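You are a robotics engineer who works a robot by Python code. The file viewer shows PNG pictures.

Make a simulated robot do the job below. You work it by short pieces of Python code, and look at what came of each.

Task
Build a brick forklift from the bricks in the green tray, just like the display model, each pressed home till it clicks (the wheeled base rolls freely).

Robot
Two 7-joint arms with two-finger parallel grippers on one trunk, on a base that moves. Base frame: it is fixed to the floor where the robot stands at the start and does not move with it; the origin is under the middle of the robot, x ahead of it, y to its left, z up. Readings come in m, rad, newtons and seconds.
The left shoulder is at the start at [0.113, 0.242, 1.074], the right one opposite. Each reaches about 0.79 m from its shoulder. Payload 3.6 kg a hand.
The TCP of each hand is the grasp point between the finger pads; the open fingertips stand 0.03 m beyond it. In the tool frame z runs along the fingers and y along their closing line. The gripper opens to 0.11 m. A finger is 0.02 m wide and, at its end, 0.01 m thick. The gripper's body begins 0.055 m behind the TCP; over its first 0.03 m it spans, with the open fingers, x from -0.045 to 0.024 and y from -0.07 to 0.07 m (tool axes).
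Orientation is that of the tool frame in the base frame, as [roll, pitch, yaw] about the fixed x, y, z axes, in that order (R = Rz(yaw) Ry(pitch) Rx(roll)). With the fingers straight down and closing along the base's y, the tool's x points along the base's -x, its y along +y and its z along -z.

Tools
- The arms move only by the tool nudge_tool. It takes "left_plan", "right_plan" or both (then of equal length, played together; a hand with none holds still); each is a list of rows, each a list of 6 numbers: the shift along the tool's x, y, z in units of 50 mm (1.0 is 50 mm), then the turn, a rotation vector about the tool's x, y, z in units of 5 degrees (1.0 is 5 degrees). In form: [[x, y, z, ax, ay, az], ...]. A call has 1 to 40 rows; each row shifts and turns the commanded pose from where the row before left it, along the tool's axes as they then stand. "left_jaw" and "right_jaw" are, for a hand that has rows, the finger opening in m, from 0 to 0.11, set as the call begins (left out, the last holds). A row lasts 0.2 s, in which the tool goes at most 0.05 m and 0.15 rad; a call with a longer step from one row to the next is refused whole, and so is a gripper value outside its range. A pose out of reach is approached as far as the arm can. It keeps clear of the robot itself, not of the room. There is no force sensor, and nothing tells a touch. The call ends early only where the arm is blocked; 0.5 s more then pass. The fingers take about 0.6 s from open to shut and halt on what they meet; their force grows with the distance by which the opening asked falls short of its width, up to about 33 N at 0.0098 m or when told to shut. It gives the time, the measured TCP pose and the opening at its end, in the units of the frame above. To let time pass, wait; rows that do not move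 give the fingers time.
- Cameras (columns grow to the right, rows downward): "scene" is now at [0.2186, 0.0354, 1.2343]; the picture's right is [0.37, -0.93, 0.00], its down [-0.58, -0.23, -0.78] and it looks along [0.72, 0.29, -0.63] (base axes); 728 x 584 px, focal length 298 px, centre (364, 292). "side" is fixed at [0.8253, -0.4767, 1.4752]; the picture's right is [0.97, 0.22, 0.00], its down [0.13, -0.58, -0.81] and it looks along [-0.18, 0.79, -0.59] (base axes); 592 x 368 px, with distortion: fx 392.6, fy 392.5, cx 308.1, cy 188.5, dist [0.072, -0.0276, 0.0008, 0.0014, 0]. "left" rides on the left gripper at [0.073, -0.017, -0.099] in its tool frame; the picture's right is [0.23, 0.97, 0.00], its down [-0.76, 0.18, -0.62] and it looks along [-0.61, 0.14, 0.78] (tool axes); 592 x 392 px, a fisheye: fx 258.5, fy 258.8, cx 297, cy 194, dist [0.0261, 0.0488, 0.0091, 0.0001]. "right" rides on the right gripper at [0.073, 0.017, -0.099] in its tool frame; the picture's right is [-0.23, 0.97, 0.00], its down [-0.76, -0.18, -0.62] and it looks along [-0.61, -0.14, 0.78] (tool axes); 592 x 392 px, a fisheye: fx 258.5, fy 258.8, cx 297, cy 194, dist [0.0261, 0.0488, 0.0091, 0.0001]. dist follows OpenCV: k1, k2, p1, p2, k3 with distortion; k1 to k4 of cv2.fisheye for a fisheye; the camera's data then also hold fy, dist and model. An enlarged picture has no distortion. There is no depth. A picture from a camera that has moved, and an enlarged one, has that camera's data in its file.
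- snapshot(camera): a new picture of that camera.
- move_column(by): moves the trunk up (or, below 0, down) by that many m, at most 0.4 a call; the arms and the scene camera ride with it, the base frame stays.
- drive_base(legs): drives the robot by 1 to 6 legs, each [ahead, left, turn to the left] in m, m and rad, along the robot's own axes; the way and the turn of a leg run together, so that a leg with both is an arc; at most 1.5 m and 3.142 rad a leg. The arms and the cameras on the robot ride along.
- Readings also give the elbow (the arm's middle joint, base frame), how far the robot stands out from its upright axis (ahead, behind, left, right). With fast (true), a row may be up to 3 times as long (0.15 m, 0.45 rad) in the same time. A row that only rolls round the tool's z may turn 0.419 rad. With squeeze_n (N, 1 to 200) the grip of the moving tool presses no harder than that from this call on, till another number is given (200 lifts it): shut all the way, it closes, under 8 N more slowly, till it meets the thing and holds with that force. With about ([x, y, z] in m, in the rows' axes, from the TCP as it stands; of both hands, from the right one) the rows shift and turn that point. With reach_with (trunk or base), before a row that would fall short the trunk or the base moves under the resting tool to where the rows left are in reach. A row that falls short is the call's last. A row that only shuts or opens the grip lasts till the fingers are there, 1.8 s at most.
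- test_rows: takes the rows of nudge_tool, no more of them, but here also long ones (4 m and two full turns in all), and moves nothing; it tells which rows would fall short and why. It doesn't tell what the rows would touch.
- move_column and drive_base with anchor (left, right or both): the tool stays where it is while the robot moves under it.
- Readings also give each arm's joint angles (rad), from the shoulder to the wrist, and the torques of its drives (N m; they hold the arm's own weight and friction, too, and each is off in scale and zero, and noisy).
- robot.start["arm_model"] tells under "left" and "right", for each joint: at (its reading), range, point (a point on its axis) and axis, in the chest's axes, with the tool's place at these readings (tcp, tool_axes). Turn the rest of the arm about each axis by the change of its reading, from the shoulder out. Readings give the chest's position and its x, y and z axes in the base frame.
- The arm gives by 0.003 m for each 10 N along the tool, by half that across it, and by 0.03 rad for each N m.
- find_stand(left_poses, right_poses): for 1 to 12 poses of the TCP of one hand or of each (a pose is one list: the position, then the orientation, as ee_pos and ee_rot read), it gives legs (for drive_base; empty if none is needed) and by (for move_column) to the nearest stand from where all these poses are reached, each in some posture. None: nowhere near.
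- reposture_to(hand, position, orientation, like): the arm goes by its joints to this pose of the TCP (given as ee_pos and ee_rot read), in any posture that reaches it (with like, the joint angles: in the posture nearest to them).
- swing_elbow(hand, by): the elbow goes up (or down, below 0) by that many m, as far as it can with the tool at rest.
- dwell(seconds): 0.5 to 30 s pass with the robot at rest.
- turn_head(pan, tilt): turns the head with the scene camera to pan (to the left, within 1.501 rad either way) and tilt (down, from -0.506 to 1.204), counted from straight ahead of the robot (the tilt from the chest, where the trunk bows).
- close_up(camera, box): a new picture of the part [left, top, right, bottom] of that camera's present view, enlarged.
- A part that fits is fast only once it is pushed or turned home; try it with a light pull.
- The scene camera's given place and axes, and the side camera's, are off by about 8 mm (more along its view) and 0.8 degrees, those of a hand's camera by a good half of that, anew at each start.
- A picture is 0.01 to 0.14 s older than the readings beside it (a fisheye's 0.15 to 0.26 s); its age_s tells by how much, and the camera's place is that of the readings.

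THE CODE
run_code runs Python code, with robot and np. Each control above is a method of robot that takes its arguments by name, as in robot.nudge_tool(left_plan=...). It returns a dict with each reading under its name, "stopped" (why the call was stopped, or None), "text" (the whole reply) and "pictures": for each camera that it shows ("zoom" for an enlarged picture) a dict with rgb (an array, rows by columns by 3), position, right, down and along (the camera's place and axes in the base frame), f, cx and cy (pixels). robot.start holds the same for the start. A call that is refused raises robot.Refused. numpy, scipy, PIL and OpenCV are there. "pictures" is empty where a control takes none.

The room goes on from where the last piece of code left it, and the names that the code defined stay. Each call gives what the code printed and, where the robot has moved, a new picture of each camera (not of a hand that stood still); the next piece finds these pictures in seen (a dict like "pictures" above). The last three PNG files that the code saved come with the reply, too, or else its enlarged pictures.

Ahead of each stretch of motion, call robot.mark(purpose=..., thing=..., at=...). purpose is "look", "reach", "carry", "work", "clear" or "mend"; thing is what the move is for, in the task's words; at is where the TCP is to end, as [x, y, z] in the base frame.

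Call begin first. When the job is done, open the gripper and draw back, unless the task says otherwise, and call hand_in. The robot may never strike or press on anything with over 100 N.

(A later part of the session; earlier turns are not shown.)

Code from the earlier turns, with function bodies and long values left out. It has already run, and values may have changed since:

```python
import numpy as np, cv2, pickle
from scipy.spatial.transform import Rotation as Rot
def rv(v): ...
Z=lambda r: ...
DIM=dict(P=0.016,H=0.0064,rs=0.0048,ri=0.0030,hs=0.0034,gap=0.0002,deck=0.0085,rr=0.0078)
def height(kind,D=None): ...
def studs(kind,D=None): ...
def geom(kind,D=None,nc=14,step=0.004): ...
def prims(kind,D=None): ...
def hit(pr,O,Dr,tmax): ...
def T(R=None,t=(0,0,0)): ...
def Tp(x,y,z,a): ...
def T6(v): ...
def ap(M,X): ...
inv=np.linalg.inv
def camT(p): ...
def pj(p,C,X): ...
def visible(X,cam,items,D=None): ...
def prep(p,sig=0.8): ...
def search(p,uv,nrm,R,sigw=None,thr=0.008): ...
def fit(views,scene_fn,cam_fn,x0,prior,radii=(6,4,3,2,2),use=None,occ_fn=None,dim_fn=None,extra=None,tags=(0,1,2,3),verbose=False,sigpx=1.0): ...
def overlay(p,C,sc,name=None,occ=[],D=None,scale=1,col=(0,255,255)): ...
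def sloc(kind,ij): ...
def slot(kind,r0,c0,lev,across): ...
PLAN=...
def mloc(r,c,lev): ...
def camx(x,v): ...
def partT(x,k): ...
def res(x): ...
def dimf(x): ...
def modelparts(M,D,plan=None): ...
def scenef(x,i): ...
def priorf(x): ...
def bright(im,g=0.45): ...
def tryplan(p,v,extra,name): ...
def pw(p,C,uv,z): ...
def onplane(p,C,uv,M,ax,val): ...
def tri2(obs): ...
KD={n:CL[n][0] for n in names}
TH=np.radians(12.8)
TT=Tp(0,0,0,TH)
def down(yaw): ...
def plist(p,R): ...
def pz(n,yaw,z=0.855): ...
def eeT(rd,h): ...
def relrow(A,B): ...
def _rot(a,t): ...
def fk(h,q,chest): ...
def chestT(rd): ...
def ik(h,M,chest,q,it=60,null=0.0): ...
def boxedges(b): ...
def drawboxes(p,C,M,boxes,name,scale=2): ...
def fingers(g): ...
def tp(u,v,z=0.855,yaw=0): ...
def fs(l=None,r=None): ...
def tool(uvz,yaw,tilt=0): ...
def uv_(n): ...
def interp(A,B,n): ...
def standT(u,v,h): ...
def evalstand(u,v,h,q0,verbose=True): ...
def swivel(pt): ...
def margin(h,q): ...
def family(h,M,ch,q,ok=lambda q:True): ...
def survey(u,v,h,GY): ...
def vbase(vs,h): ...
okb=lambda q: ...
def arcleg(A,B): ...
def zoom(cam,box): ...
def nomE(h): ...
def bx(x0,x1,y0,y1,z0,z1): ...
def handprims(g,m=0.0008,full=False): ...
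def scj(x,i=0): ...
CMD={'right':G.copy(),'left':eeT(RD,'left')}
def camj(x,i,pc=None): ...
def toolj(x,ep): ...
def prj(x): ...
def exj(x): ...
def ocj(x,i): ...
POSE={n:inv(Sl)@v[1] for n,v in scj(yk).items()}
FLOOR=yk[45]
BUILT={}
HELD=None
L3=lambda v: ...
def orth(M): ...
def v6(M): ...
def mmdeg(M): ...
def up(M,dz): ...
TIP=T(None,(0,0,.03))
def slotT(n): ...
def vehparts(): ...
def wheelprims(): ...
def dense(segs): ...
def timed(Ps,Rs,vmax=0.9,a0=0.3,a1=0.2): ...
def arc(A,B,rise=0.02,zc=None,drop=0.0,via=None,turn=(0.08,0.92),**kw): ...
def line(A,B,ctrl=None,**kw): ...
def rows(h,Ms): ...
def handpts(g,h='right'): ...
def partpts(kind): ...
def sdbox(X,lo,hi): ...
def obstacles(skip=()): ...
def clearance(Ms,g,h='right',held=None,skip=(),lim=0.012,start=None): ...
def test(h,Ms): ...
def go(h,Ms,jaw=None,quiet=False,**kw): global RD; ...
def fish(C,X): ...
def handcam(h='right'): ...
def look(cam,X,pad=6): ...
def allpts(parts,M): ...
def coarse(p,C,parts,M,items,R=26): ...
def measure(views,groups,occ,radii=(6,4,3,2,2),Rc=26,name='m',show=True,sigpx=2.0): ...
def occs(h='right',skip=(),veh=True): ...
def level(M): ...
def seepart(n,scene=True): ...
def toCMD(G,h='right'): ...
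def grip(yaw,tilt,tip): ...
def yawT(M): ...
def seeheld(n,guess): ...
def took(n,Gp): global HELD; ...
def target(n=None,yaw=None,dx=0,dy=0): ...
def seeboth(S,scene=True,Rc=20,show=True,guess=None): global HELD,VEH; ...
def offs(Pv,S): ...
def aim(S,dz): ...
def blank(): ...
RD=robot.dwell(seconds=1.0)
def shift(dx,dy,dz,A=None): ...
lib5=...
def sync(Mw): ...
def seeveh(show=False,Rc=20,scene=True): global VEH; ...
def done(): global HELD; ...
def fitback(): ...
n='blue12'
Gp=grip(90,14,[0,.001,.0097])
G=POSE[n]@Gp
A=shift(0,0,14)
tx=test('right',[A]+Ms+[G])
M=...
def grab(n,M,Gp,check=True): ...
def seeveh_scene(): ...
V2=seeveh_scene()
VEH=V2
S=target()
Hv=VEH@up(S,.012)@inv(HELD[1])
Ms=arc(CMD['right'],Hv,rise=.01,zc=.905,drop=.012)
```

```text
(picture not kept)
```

```python
robot.mark(purpose='carry',thing='blue 1x2 brick',at=L3((VEH@S@inv(HELD[1]))[:3,3]))
go('right',Ms[:-1])
e=seeboth(S,show=False)
go('right',[CMD['right']]*3)
e=seeboth(S)
```

```text
18 rows t=40.0 stop=None err=[-0.72 -0.55 -0.61  0.02  0.07  0.19] gap=0.0303 q=[ 1.82  0.32 -1.5   1.55  2.12 -1.68  0.32] elbow=[0.74 0.   1.07] tau=[15.69, 0.25, 7.36, 0.17, 0.09, 0.14, 0.08]
fit [('v', [4.0, -6.0], np.float64(0.76)), ('h', [-1.0, -1.0], np.float64(0.85)), ('scene', [-4.0, -5.0], np.float64(0.83))] med 0.42 {'v': ([-0.27, -0.79, -2.16, 0.03, -0.03, 0.01], 'sd', [0.07, 0.04, 0.11, 0.12, 0.09, 0.05]), 'h': ([0.1, -0.17, -0.03, 0.1, -0.03, -0.01], 'sd', [0.2, 0.37, 0.37, 0.45, 0.43, 0.49])}
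offset from slot [ 0.63 -0.04 13.52 -0.06  0.18  0.17]
3 rows t=40.7 stop=None err=[-0.42 -0.55 -0.51  0.02  0.07  0.01] gap=0.0303 q=[ 1.83  0.32 -1.5   1.55  2.12 -1.68  0.32] elbow=[0.74 0.   1.07] tau=[16.21, -0.01, 7.7, 0.18, 0.1, 0.1, 0.06]
fit [('v', [-3.0, 4.0], np.float64(0.82)), ('h', [0.0, 0.0], np.float64(0.84)), ('scene', [4.0, -6.0], np.float64(0.82))] med 0.42 {'v': ([-0.39, 0.79, 0.98, 0.01, 0.01, -0.14], 'sd', [0.07, 0.05, 0.11, 0.12, 0.09, 0.05]), 'h': ([0.02, -0.05, 0.04, 0.02, -0.0, -0.01], 'sd', [0.2, 0.37, 0.37, 0.44, 0.44, 0.48])}
offset from slot [ 1.2  -0.53 12.68 -0.06  0.19  0.13]
at 41 s; pictures: scene, right, side, m.png
```

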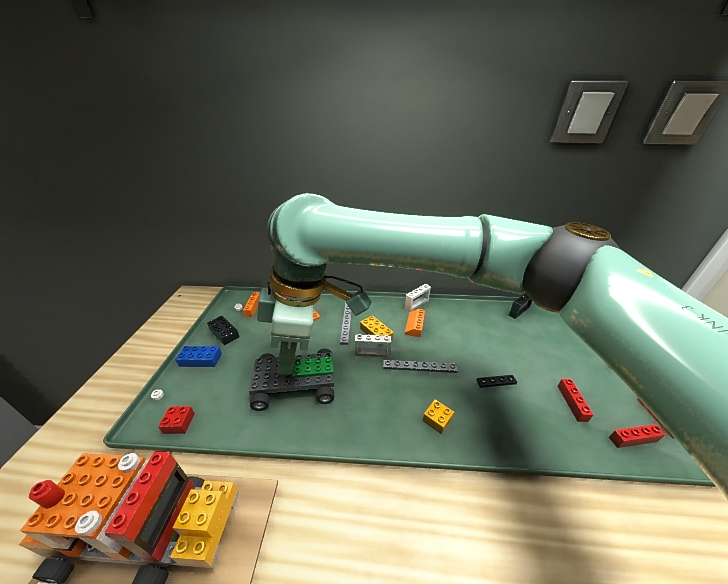

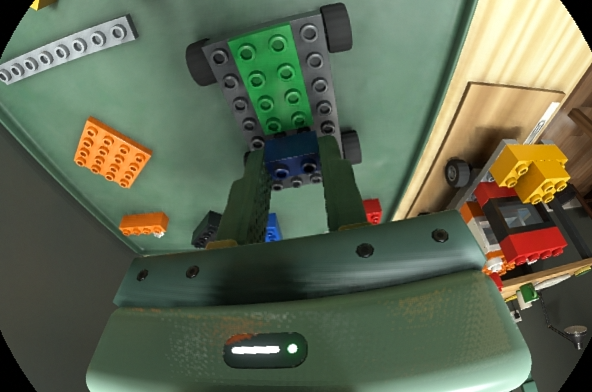

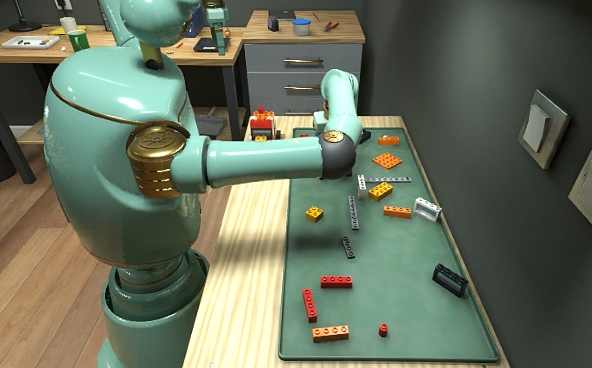

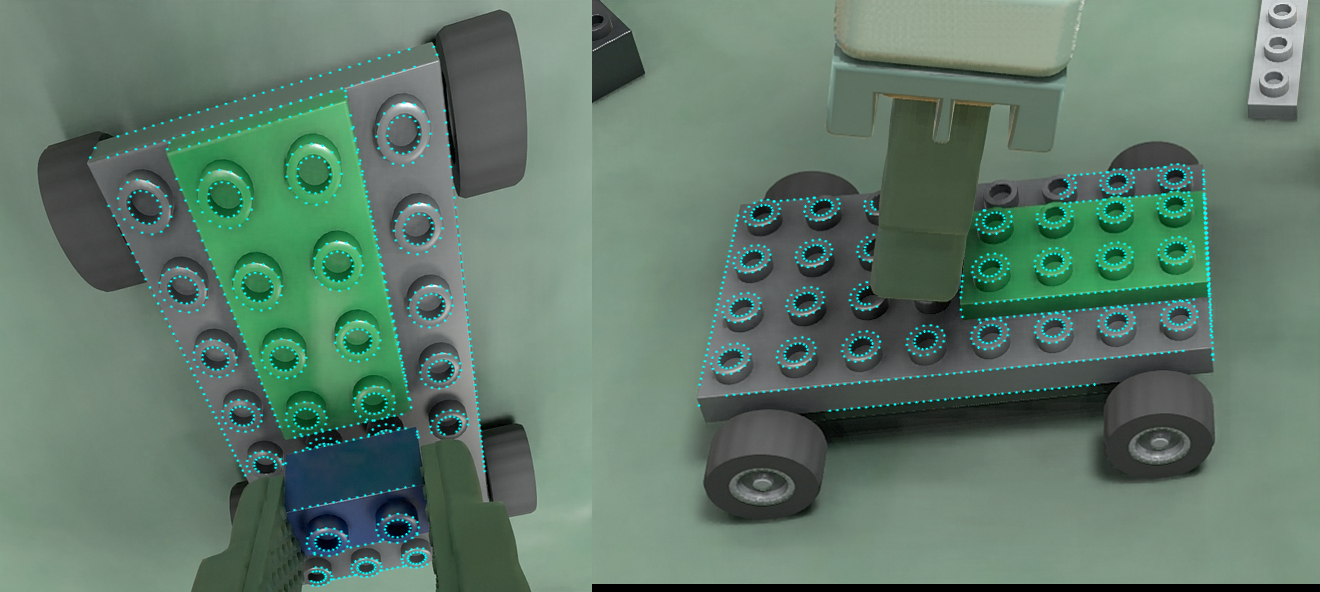

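```python
go('right',[CMD['right']]*2)
e=seeboth(S,show=False)
vp=vehparts();X=allpts(vp,VEH);v1=look('right',X,4);v2=look('scene',X,4);oc=occs(veh=False)+[(KD[HELD[0]],eeT(RD,'right')@HELD[1])]
DK2=['rs','ri','hs','gap','deck','H']
def df(x): D=dict(DIM);D.update({k:DIM[k]+float(x[12+i]) for i,k in enumerate(DK2)});return D
for vs_ in([v1,v2],[v1]):
    xx=fit(vs_,lambda x,i:{k:(kd,VEH@T6(x[:6])@M) for k,(kd,M) in vp.items()},lambda x,i:v1['C'] if i==0 else v2['C']@T6(x[6:12]),np.zeros(18),lambda x:x/np.r_[[.003]*3,[.01]*3,[.003]*3,[.005]*3,[.0005]*6],radii=(8,6,4,3,2,2),occ_fn=lambda x,i:oc,dim_fn=df)
    print({k:round(df(xx)[k]*1000,2) for k in DK2},fit.med,mmdeg(T6(xx[:6])))
blank()
```

```text
2 rows t=41.2 stop=None err=[-0.42 -0.55 -0.51  0.07  0.09  0.13] gap=0.0303 q=[ 1.83  0.32 -1.5   1.55  2.12 -1.68  0.32] elbow=[0.74 0.   1.07] tau=[15.86, -0.17, 7.49, 0.17, 0.1, 0.11, 0.07]
fit [('v', [0.0, 0.0], np.float64(0.81)), ('h', [0.0, 0.0], np.float64(0.86)), ('scene', [3.0, -4.0], np.float64(0.83))] med 0.42 {'v': ([-0.02, -0.01, 0.03, 0.0, 0.02, 0.09], 'sd', [0.07, 0.04, 0.11, 0.12, 0.08, 0.05]), 'h': ([0.01, -0.06, 0.03, -0.01, -0.02, -0.01], 'sd', [0.19, 0.36, 0.36, 0.44, 0.42, 0.48])}
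offset from slot [ 1.23 -0.52 12.69 -0.04  0.22  0.15]
{'rs': 4.58, 'ri': 2.98, 'hs': 4.14, 'gap': 0.32, 'deck': 10.06, 'H': 6.42} 0.22588953630946662 [ 0.11 -0.02  0.12  0.01  0.04  0.01]
{'rs': 4.56, 'ri': 3.0, 'hs': 3.96, 'gap': 0.34, 'deck': 10.3, 'H': 6.4} 0.2164040315411313 [ 0.14 -0.04  0.33 -0.01  0.03  0.01]
at 41 s; pictures: scene, side, m.png
```

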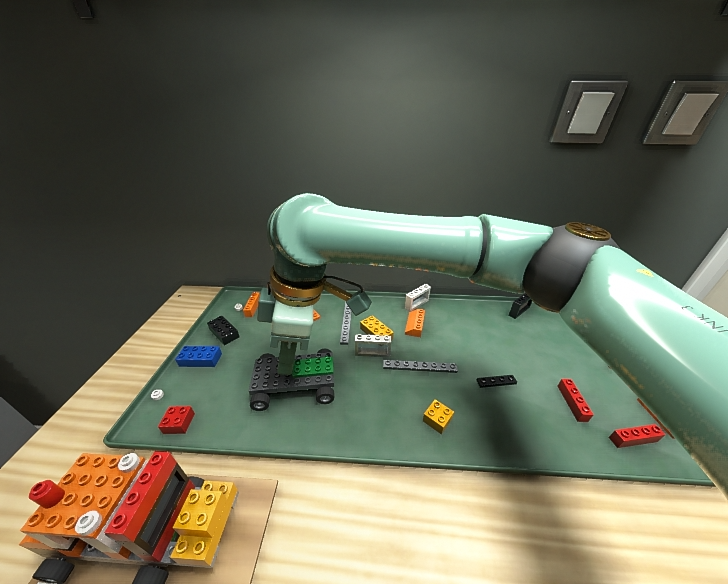

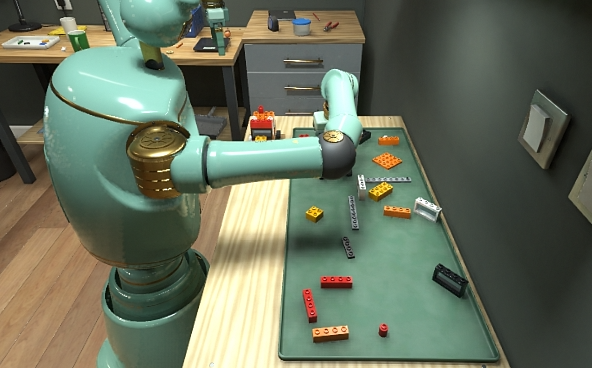

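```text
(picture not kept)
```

```python
DIM.update(rs=.00458,ri=.00299,hs=.0041,gap=.00032,deck=.0101)
e=seeboth(S,show=False)
def hold(Ms,k=3): return list(Ms)+[Ms[-1]]*k
def step(e,z,bias=(0,0),settle=3):
    dx,dy,dz=bias[0]-e[0],bias[1]-e[1],z-e[2]
    go('right',hold([shift(dx*.8,dy*.8,dz*.4),shift(dx,dy,dz*.85),shift(dx,dy,dz)],settle))
step(e,5.6,(-.15,0))
e=seeboth(S)
```

```text
fit [('v', [0.0, 0.0], np.float64(0.84)), ('h', [0.0, 0.0], np.float64(0.87)), ('scene', [3.0, -5.0], np.float64(0.85))] med 0.23 {'v': ([0.12, -0.03, 0.18, -0.01, 0.03, 0.01], 'sd', [0.06, 0.04, 0.1, 0.11, 0.08, 0.05]), 'h': ([-0.06, -0.1, 0.13, -0.1, -0.01, -0.05], 'sd', [0.19, 0.37, 0.36, 0.45, 0.42, 0.48])}
offset from slot [ 1.21 -0.54 12.64 -0.02  0.09  0.08]
6 rows t=42.5 stop=None err=[-0.17 -0.41  0.43  0.07  0.09  0.13] gap=0.0303 q=[ 1.81  0.32 -1.5   1.54  2.1  -1.67  0.31] elbow=[0.74 0.01 1.07] tau=[16.31, 0.22, 7.6, 0.35, 0.06, 0.09, 0.09]
fit [('v', [-2.0, 1.0], np.float64(0.79)), ('h', [-1.0, -1.0], np.float64(0.85)), ('scene', [3.0, -3.0], np.float64(0.83))] med 0.22 {'v': ([0.49, 0.2, 1.24, 0.05, 0.0, -0.02], 'sd', [0.06, 0.04, 0.1, 0.11, 0.07, 0.05]), 'h': ([-0.03, -0.08, 0.1, 0.03, 0.01, -0.03], 'sd', [0.19, 0.39, 0.36, 0.47, 0.43, 0.49])}
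offset from slot [-0.59  0.06  5.39 -0.08  0.12  0.07]
at 43 s; pictures: scene, right, side, m.png
```

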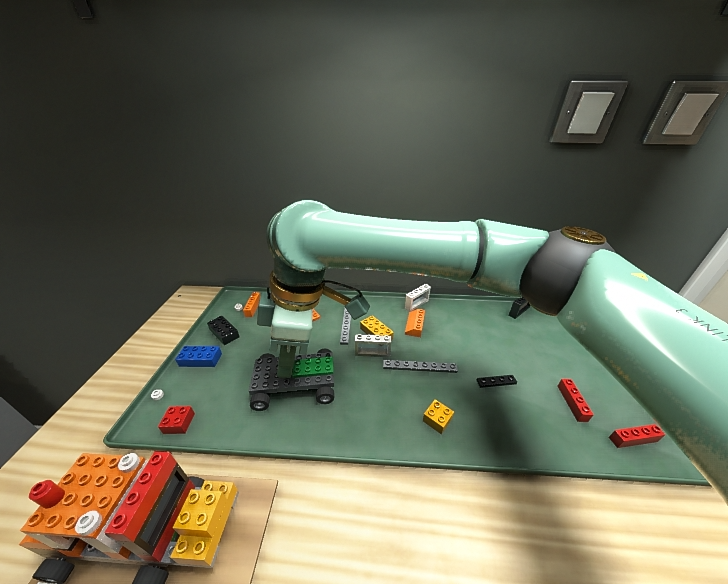

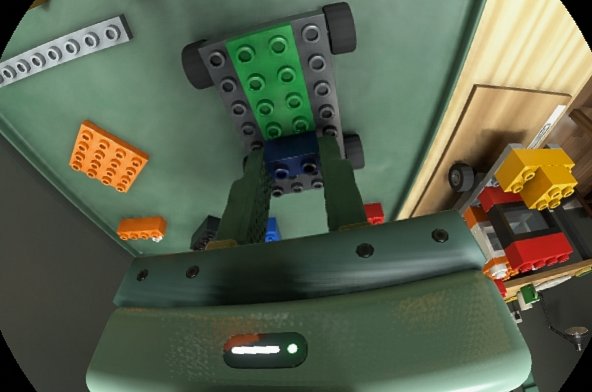

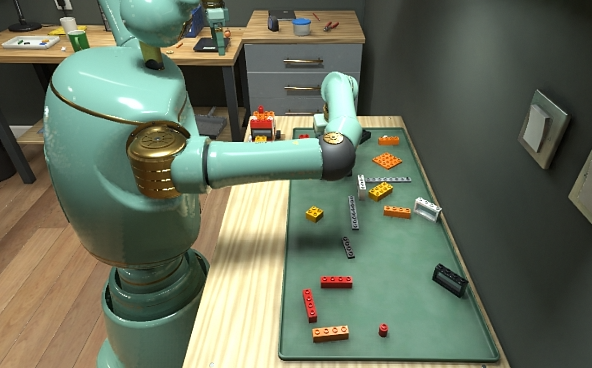

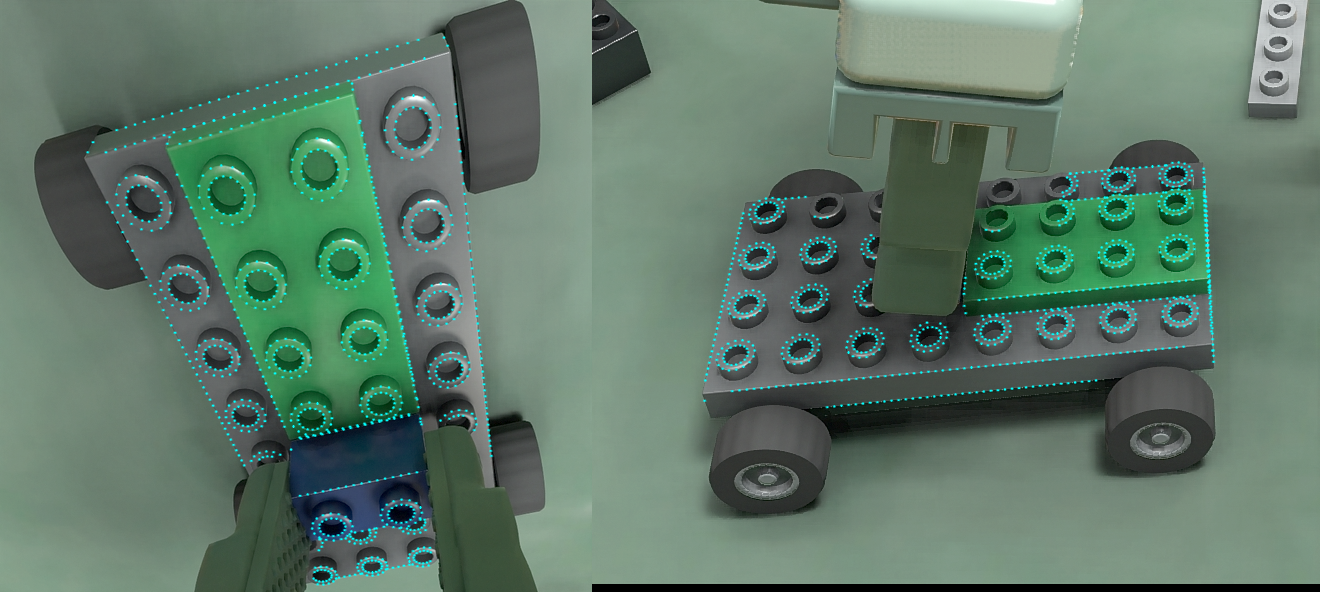

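```python
def press(e,F,bias=(0,0),gain=1.0,back=True,settle=2):
    dx,dy=(bias[0]-e[0])*gain,(bias[1]-e[1])*gain;z0=e[2];D=z0+F/2.0
    zs=[min(.5,max(z0-4.6,0)),z0-3.2,z0-1.0]+list(np.linspace(z0-1,D,max(2,int(np.ceil((D-z0+1)/4)))+1)[1:])+[D]
    if back: zs+=[(D+z0+1)/2,z0+1.0]
    go('right',hold([shift(dx,dy,-z) for z in zs],settle))
robot.mark(purpose='work',thing='blue 1x2 brick',at=L3((VEH@S@inv(HELD[1]))[:3,3]))
press(e,13,bias=(-.15,0))
e=seeboth(S,guess=VEH@up(S,.0005));print(mmdeg(Gp@HELD[1]))
```

```text
10 rows t=44.6 stop=None err=[-1.09  0.32  1.92  0.13  0.24  0.16] gap=0.0303 q=[ 1.8   0.32 -1.5   1.54  2.09 -1.66  0.31] elbow=[0.74 0.01 1.06] tau=[15.47, -0.09, 7.0, -0.3, -0.24, -0.06, 0.09]
fit [('v', [4.0, 4.0], np.float64(0.77)), ('h', [3.0, 2.0], np.float64(0.85)), ('scene', [4.0, -1.0], np.float64(0.82))] med 0.25 {'v': ([-1.09, -0.56, 0.55, 0.01, 0.03, 0.2], 'sd', [0.06, 0.04, 0.09, 0.11, 0.07, 0.05]), 'h': ([-0.61, 0.69, 0.38, -0.09, -0.01, -0.07], 'sd', [0.2, 0.43, 0.37, 0.5, 0.44, 0.49])}
offset from slot [ 0.4  -0.03  0.33  0.   -0.12 -0.27]
[ 0.05 -1.38  0.7  -0.22 -0.41 -0.03]
at 45 s; pictures: scene, right, side, m.png
```

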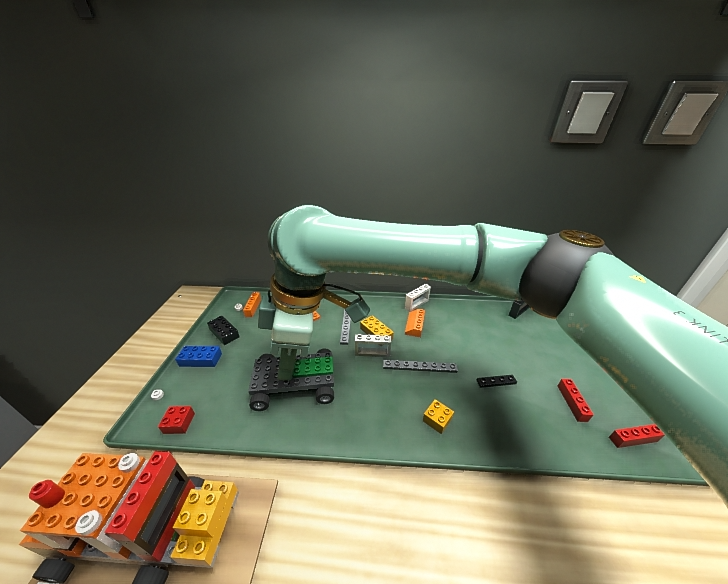

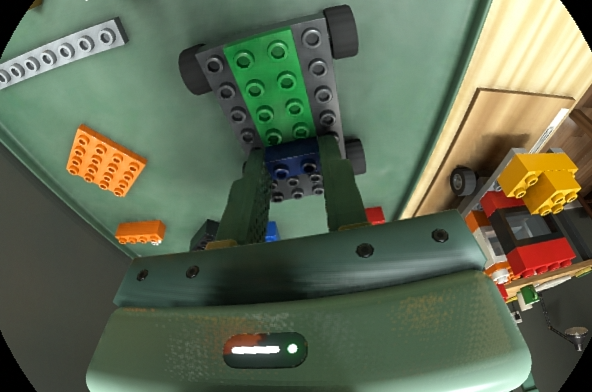

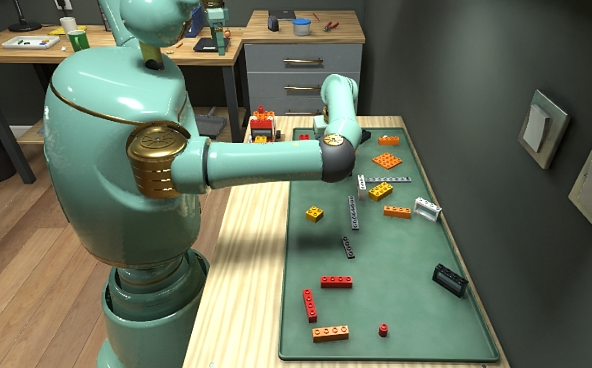

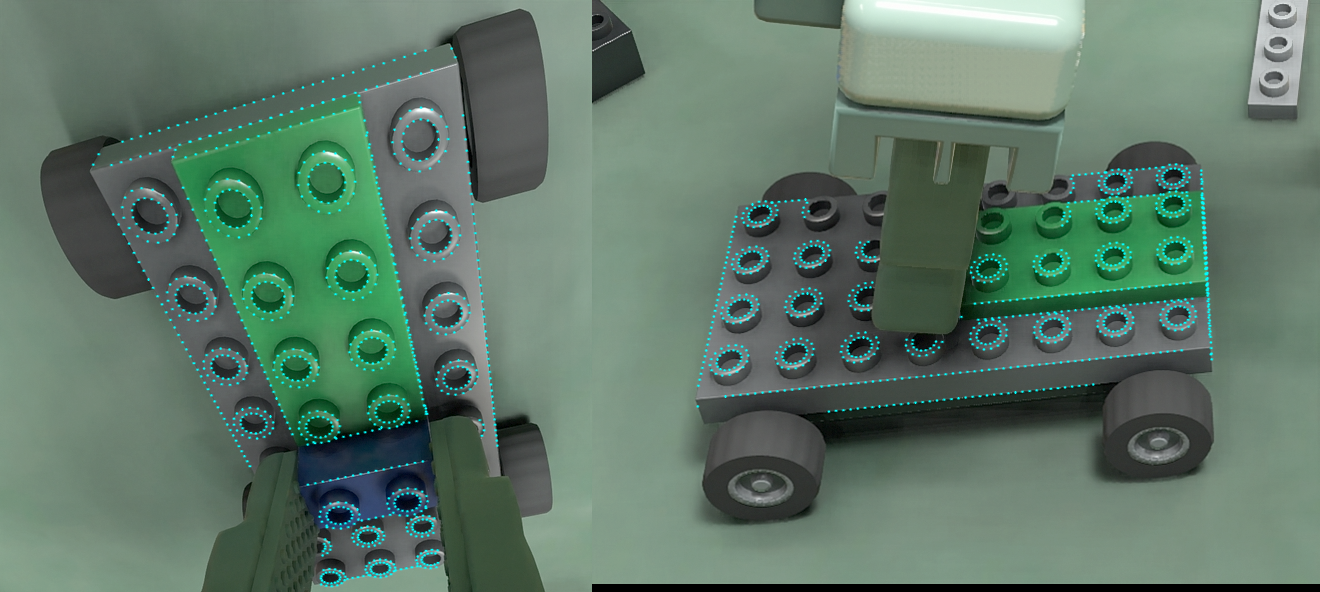

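```python
PLAN['greyA'],PLAN['greyB']=('p18',3,3,0,0),('p18',3,0,0,0)
def leave(n,Gp,jaw,rise=.014,zc=.895,via=None,hov=.022,label='',do=True,pre=None):
    """from the placed part to the hover over the next one"""
    global G,Ms
    G=POSE[n]@Gp;Hv=T(None,-G[:3,2]*hov)@G
    Ms=hold((pre or [])+arc((pre or [CMD['right']])[-1],Hv,rise=rise,zc=zc,via=via),2)
    cl=clearance(Ms,jaw,lim=.008);c2=clearance([Hv,G],jaw,lim=.008);tx=test('right',Ms+[G]);print('yaw',round(yawT(G),1),len(Ms),cl,c2,tx)
    if not do or 'every row' not in tx: return None
    robot.mark(purpose='reach',thing=label,at=L3(G[:3,3]))
    go('right',Ms,jaw=jaw);M=seepart(n);print('moved by',mmdeg(inv(POSE[n])@sync(M)));return M
def seated(ns,cam='scene',show=False,name='c'):
    """height of the named parts over their slots"""
    global VEH
    V=seeveh_scene();vp=vehparts();rest={k:v for k,v in vp.items() if k not in ns};p=look(cam,allpts(vp,V),4)
    g={'v':(rest,V,[.002,.002,.002,.005,.005,.01])};g.update({k:({k:(KD[k],np.eye(4))},V@BUILT[k],[.0002,.0002,.002,.01,.01,.002]) for k in ns})
    sh,s=coarse(p,p['C'],vp,V,[(k,V@M) for k,M in vp.values()],16);p['C']=p['C']@T(rv([sh[1]/p['f'],-sh[0]/p['f'],0]))
    import io,contextlib
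    with contextlib.redirect_stdout(io.StringIO()): o=measure([p],g,occs(veh=False),Rc=0,show=show,name=name)
    for k in ns: print(k,end=' ');offs(inv(o['v'])@o[k],BUILT[k])
    VEH=V;print('veh',fitback());return p
done();VEH=sync(VEH);VEH[2,3]=FLOOR+.032
n='greyB';Gp=grip(180,0,[.029,0,.0009])
M=leave(n,Gp,.040,rise=.016,zc=.905,label='grey 1x8 plate')
p=seated(['blue12','green'],show=True)
```

```text
yaw 90.1 13 {'v_blue12': (np.float64(4.1), 0), 'v_blue12.s': (np.float64(7.2), 0)} {'floor': (np.float64(0.9), 1)} every row is in reach
13 rows t=47.4 stop=None err=[-1.    0.17  0.78  0.03  0.39  0.02] gap=0.0405 q=[ 1.86  0.91 -1.62  1.88  2.18 -1.87  0.33] elbow=[ 0.71 -0.17  1.08] tau=[12.88, 0.13, 7.08, 0.23, -0.01, -0.05, 0.1]
fit [('p', [7.0, -1.0], np.float64(0.82))] med 0.22 {'p': ([-0.39, -1.22, -0.44, 0.02, -0.04, -0.19], 'sd', [0.19, 0.06, 0.27, 0.17, 0.15, 0.07])}
moved by [ 0.11  0.09 -1.27  0.    0.   -0.22]
fit [('w', [0.0, -1.0], np.float64(0.78)), ('v', [1.0, 0.0], np.float64(0.81))] med 0.28 {'w': ([0.44, 0.16, 0.02, 0.02, 0.01, 0.01], 'sd', [0.21, 0.14, 0.23, 0.05, 0.06, 0.05]), 'v': ([0.36, -0.39, -0.07, 0.05, 0.02, 0.22], 'sd', [0.08, 0.3, 0.35, 0.12, 0.11, 0.1])}
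blue12 offset from slot [ 0.1  -0.03  0.18  0.06 -0.16 -0.03]
green offset from slot [ 0.03 -0.02  0.08  0.04 -0.03 -0.02]
veh [  0.7605   0.3377   0.8557 -78.9959]
at 47 s; pictures: scene, right, side, m.png, c.png
```

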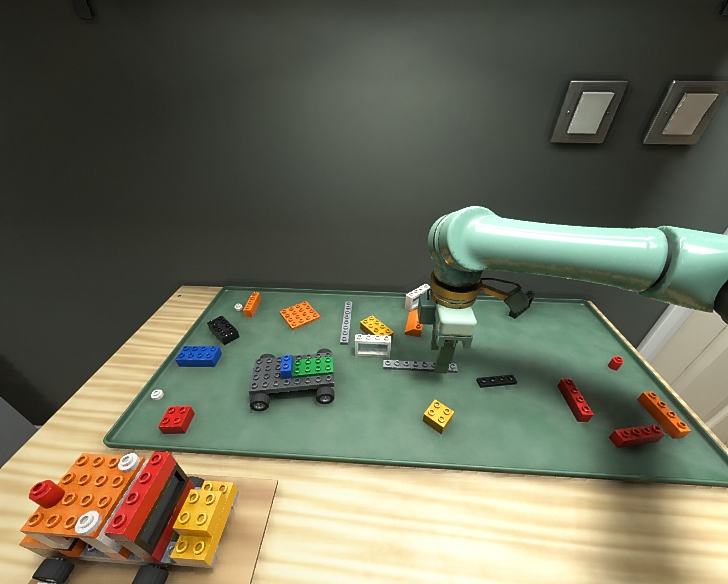

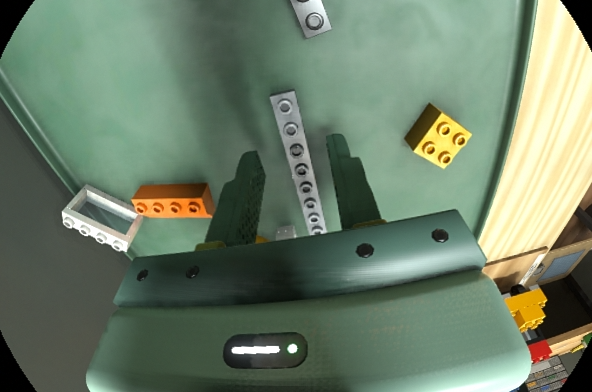

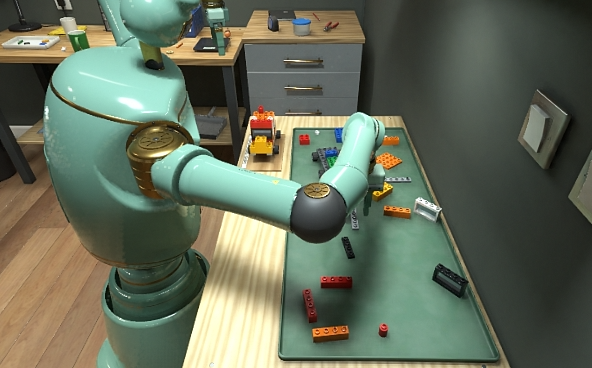

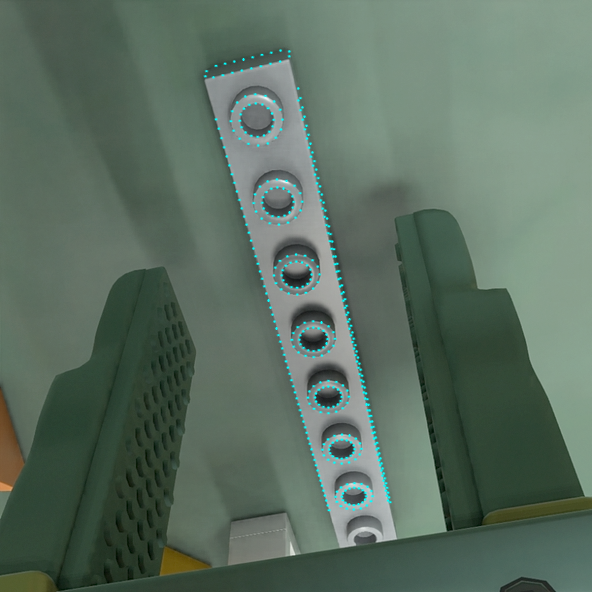

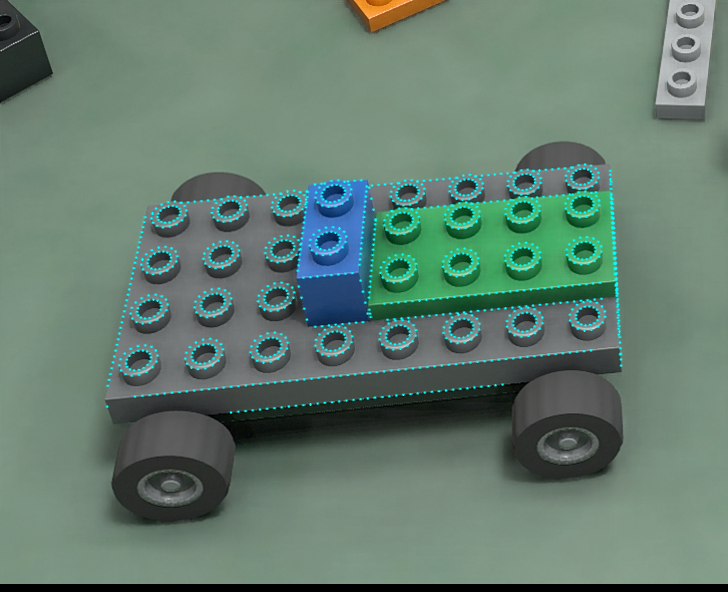

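```python
def grab(n,M,Gp,**kw):
    global H0
    POSE[n]=level(M);G=toCMD(POSE[n]@Gp);a=(CMD['right']@TIP)[:3,3];b=(G@TIP)[:3,3]
    go('right',line(CMD['right'],G,ctrl=[b-G[:3,2]*np.linalg.norm(a-b)*.55]),quiet=True)
    go('right',[CMD['right']]*2,jaw=0,**kw);took(n,Gp);H0=HELD[1].copy()
def carry(label,hz=.012,off=(0,0),zc=.905,drop=.01,rise=.01,via=None,yaw=None,do=True,show=True,lim=.006):
    global S,Ms
    S=target(yaw=yaw);Hv=VEH@T(None,(off[0],off[1],hz))@S@inv(HELD[1])
    Ms=hold(arc(CMD['right'],Hv,rise=rise,zc=zc,drop=drop,via=via),3);g=RD['right_finger_gap']
    cl=clearance(Ms,g,held=HELD,lim=lim);cl.pop('floor',0);tx=test('right',Ms);print('yaw',round(yawT(Hv),1),len(Ms),cl,tx)
    if not do or 'every row' not in tx or any(v[0]<1.0 for v in cl.values()): print('NOT MOVED');return None
    robot.mark(purpose='carry',thing=label,at=L3((VEH@S@inv(HELD[1]))[:3,3]))
    go('right',Ms);return seeboth(S,show=show)
grab(n,M,Gp)
if .012<RD['right_finger_gap']<.017: e=carry('grey 1x8 plate',hz=.012,off=(0,-.003),zc=.90,drop=.012,via=ap(TT,[.765,.19,0]))
```

```text
2 rows t=49.3 stop=None err=[-0.79 -1.64  0.39  0.14  0.15 -0.05] gap=0.0148 q=[ 1.8   0.91 -1.62  1.88  2.1  -1.82  0.32] elbow=[ 0.7  -0.17  1.06] tau=[12.29, 0.11, 6.57, 0.36, -0.09, -0.04, 0.11]
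fit [('h', [1.0, 4.0], np.float64(0.88))] med 0.28 {'h': ([-0.87, -0.29, 0.29, 0.14, 0.03, 0.32], 'sd', [0.32, 0.13, 0.35, 0.51, 0.4, 0.13])}
in hand off [-0.87 -0.29  0.29  0.14  0.03  0.32]
yaw 100.7 12 {'v_blue12': (np.float64(3.6), 7)} every row is in reach
12 rows t=51.8 stop=None err=[-0.46 -0.45  0.24 -0.01  0.25 -0.17] gap=0.0148 q=[ 1.92  0.45 -1.62  1.75  2.24 -1.87  0.48] elbow=[ 0.74 -0.03  1.1 ] tau=[14.95, 0.14, 7.25, -0.18, 0.06, -0.11, 0.07]
fit [('v', [2.0, -1.0], np.float64(0.79)), ('h', [0.0, 0.0], np.float64(0.86)), ('scene', [0.0, -4.0], np.float64(0.77))] med 0.24 {'v': ([-0.61, -0.41, -0.93, -0.09, 0.01, 0.02], 'sd', [0.21, 0.18, 0.3, 0.15, 0.17, 0.16]), 'h': ([0.02, 0.07, 0.05, 0.52, 0.03, 0.01], 'sd', [0.19, 0.11, 0.25, 0.43, 0.25, 0.12])}
offset from slot [ 0.79 -3.19 13.23  0.38  0.1  -0.18]
at 52 s; pictures: scene, right, side, m.png
```

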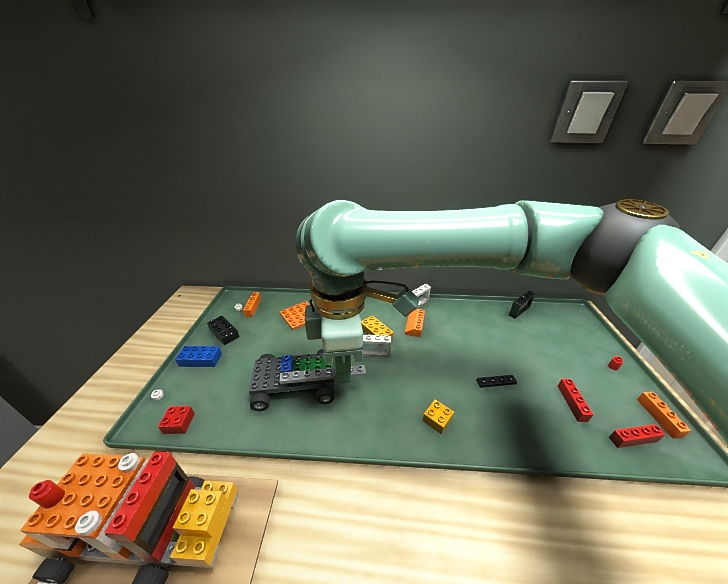

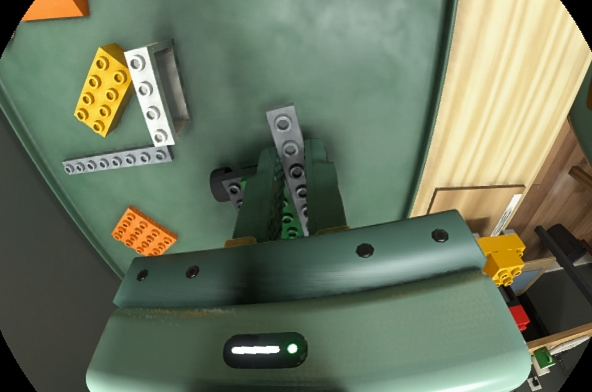

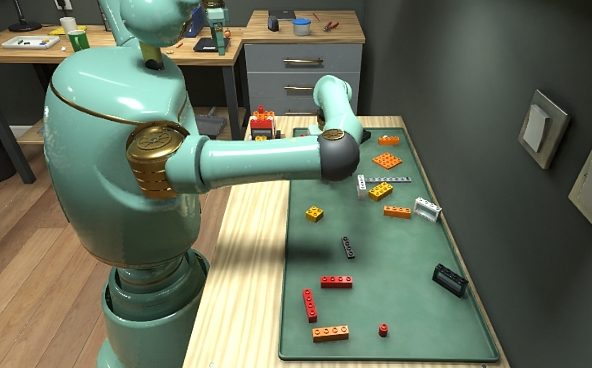

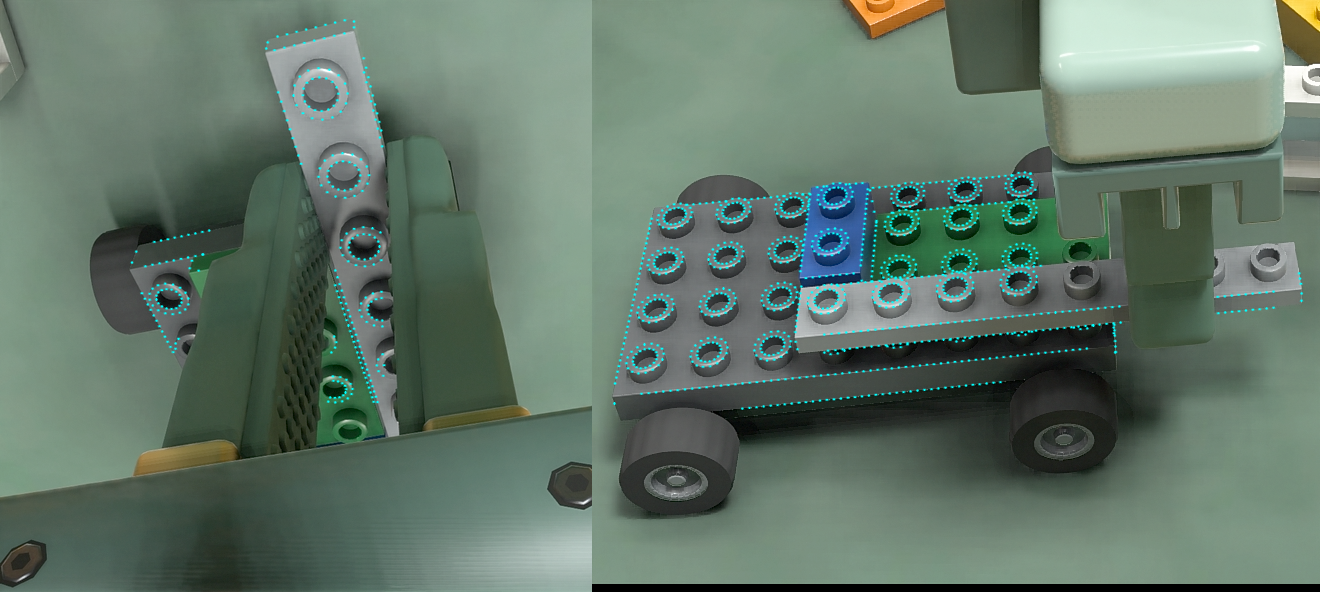

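```python
step(e,5.4,(0,-.3))
e=seeboth(S)
```

```text
6 rows t=53.1 stop=None err=[ 0.12  0.26  0.87 -0.01  0.25 -0.17] gap=0.0148 q=[ 1.9   0.45 -1.62  1.74  2.22 -1.86  0.47] elbow=[ 0.74 -0.03  1.09] tau=[15.31, -0.19, 7.49, -0.17, 0.05, -0.07, 0.11]
fit [('v', [-2.0, 3.0], np.float64(0.79)), ('h', [0.0, 0.0], np.float64(0.88)), ('scene', [5.0, -3.0], np.float64(0.82))] med 0.22 {'v': ([-0.23, 0.55, 0.75, 0.03, -0.01, 0.0], 'sd', [0.21, 0.19, 0.29, 0.16, 0.17, 0.16]), 'h': ([0.0, 0.06, 0.01, 0.31, -0.01, -0.0], 'sd', [0.2, 0.11, 0.25, 0.42, 0.25, 0.12])}
offset from slot [-0.18  0.03  5.31  0.66  0.1  -0.18]
at 53 s; pictures: scene, right, side, m.png
```

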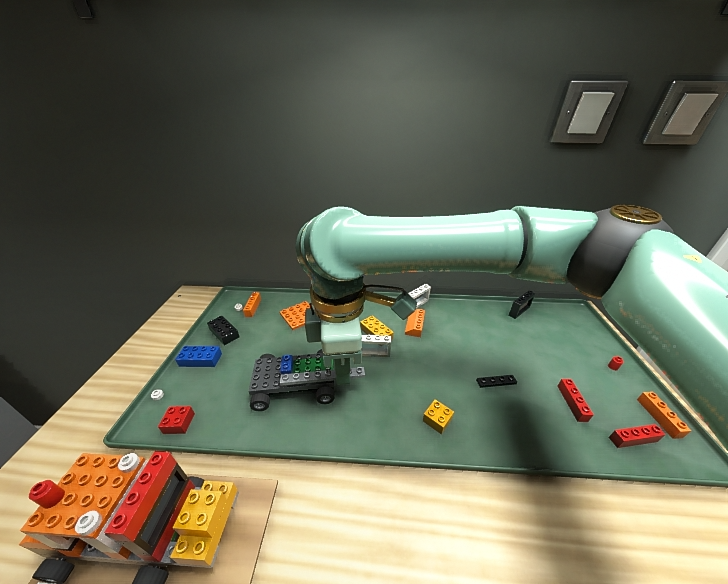

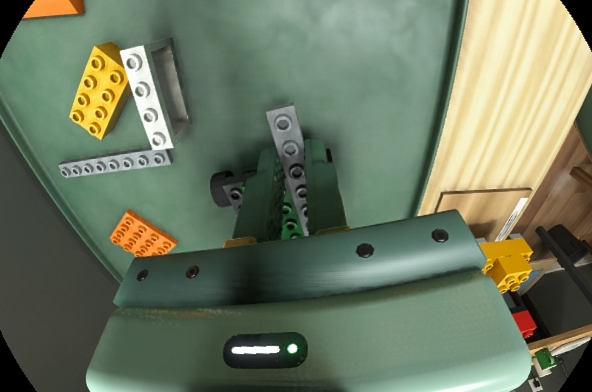

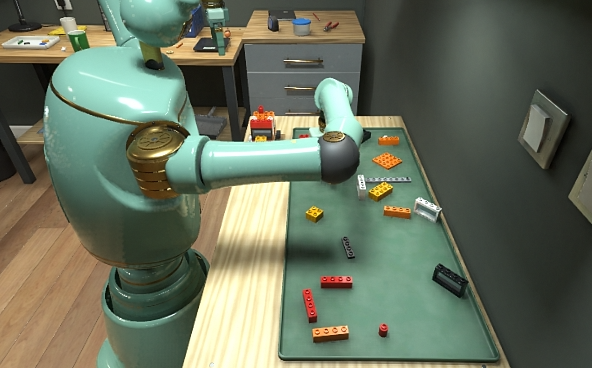

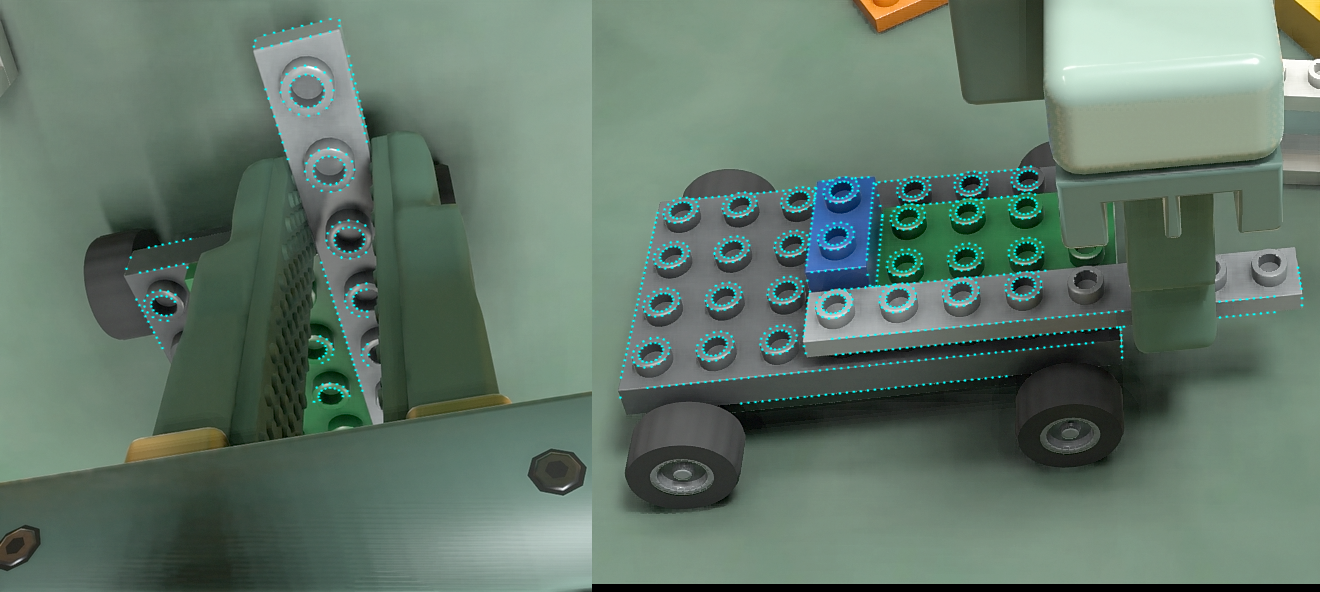

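```python
step(e,2.3,(-.05,-.05),settle=2)
e=seeboth(S,guess=VEH@up(S,.003))
```

```text
5 rows t=54.2 stop=None err=[ 0.34 -0.59  2.08  0.27  0.31 -0.12] gap=0.0148 q=[ 1.9   0.45 -1.62  1.74  2.21 -1.86  0.47] elbow=[ 0.74 -0.04  1.09] tau=[13.72, -0.08, 6.64, 0.16, 0.33, 0.0, 0.07]
fit [('v', [-1.0, -2.0], np.float64(0.83)), ('h', [1.0, -3.0], np.float64(0.81)), ('scene', [2.0, -3.0], np.float64(0.81))] med 0.23 {'v': ([0.63, 0.08, 0.08, 0.02, -0.01, -0.14], 'sd', [0.2, 0.18, 0.28, 0.16, 0.17, 0.16]), 'h': ([0.54, -0.15, 0.37, 0.51, 0.38, -0.15], 'sd', [0.2, 0.12, 0.24, 0.42, 0.25, 0.12])}
offset from slot [-0.03 -0.1   3.29  0.49  0.38 -0.01]
at 54 s; pictures: scene, side, m.png
```

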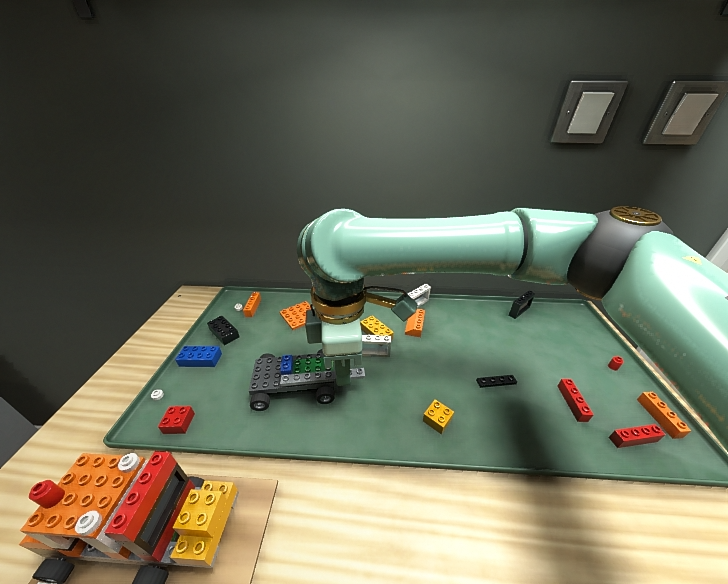

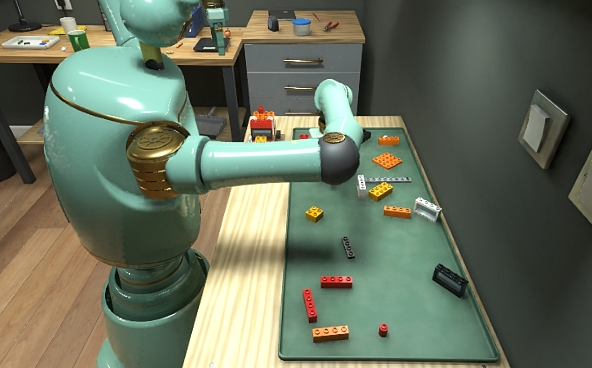

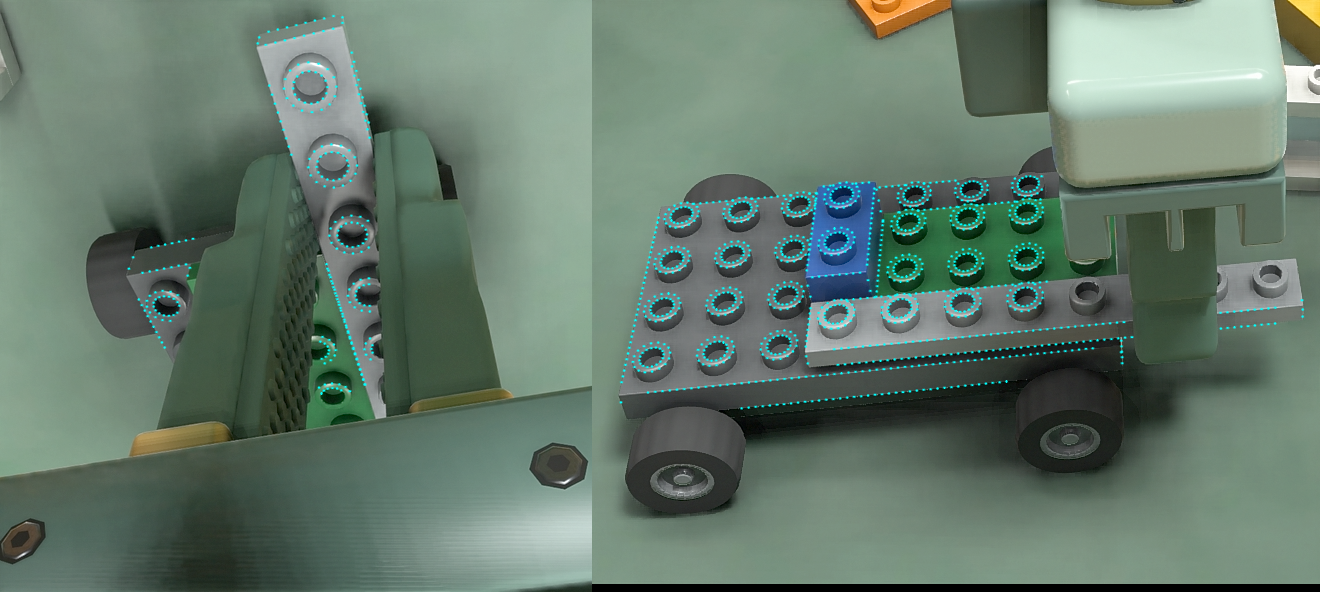

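```python
def tipV(X,Y,Z):
    """the commanded pose with the fingertips' centre at this place of the vehicle (mm), by the last measurement"""
    return T(CMD['right'][:3,:3],ap(VC,np.array([X,Y,Z])/1000))@inv(TIP)
VC=sync(VEH);nm=HELD[0];HELD=None;BUILT[nm]=up(S,.003)
print(ap(inv(VC),(CMD['right']@TIP)[:3,3])*1000)
VC=up(VC,.0008)   # the arm is pushed up by the light touch
robot.mark(purpose='work',thing='grey 1x8 plate',at=L3(tipV(24,-24,10.5)[:3,3]))
go('right',[shift(0,0,1),shift(0,0,7),shift(0,0,15)],jaw=.023,quiet=True)
Ms=line(CMD['right'],tipV(24,-24,15),ctrl=[ap(VC,[.06,-.024,.024]),ap(VC,[.024,-.024,.024])])
go('right',hold(Ms,2),jaw=0)
VEH=VC;vp=vehparts();rest={k:v for k,v in vp.items() if k!=nm};X=allpts(vp,VEH)
def seeloose(nm,z,show=True):
    global VEH
    vp=vehparts();rest={k:v for k,v in vp.items() if k!=nm};X=allpts(vp,VEH)
    o=measure([look('right',X,4),look('scene',X,4)],{'v':(rest,VEH,[.003,.003,.0015,.006,.006,.015]),'p':({nm:(KD[nm],np.eye(4))},VEH@up(S,z),[.003,.003,.002,.01,.01,.015])},occs(veh=False),Rc=20,show=show)
    VEH=o['v'];print('tip at',ap(inv(VEH),(eeT(RD,'right')@TIP)[:3,3])*1000);return offs(inv(VEH)@o['p'],S)
e=seeloose(nm,.003)
```

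```text
[ 77.9241 -24.1558   4.4002]
7 rows t=56.7 stop=None err=[ 0.35 -0.29  2.18  0.04  0.28  0.28] gap=0.0001 q=[ 1.92  0.28 -1.62  1.59  2.25 -1.86  0.48] elbow=[0.74 0.02 1.1 ] tau=[14.89, 0.35, 7.67, -0.13, -0.03, 0.01, 0.08]
fit [('v', [-4.0, 1.0], np.float64(0.73)), ('p', [-2.0, -1.0], np.float64(0.86)), ('scene', [2.0, -3.0], np.float64(0.74))] med 0.26 {'v': ([1.1, 0.68, 1.99, 0.05, -0.04, -0.17], 'sd', [0.1, 0.11, 0.22, 0.16, 0.14, 0.1]), 'p': ([1.08, 0.43, 2.38, 0.6, 0.28, -0.12], 'sd', [0.08, 0.11, 0.22, 0.43, 0.25, 0.14])}
tip at [ 23.3125 -24.5171  15.1918]
offset from slot [ 0.06 -0.11  3.38  0.56  0.32  0.05]
at 57 s; pictures: scene, right, side, m.png
```

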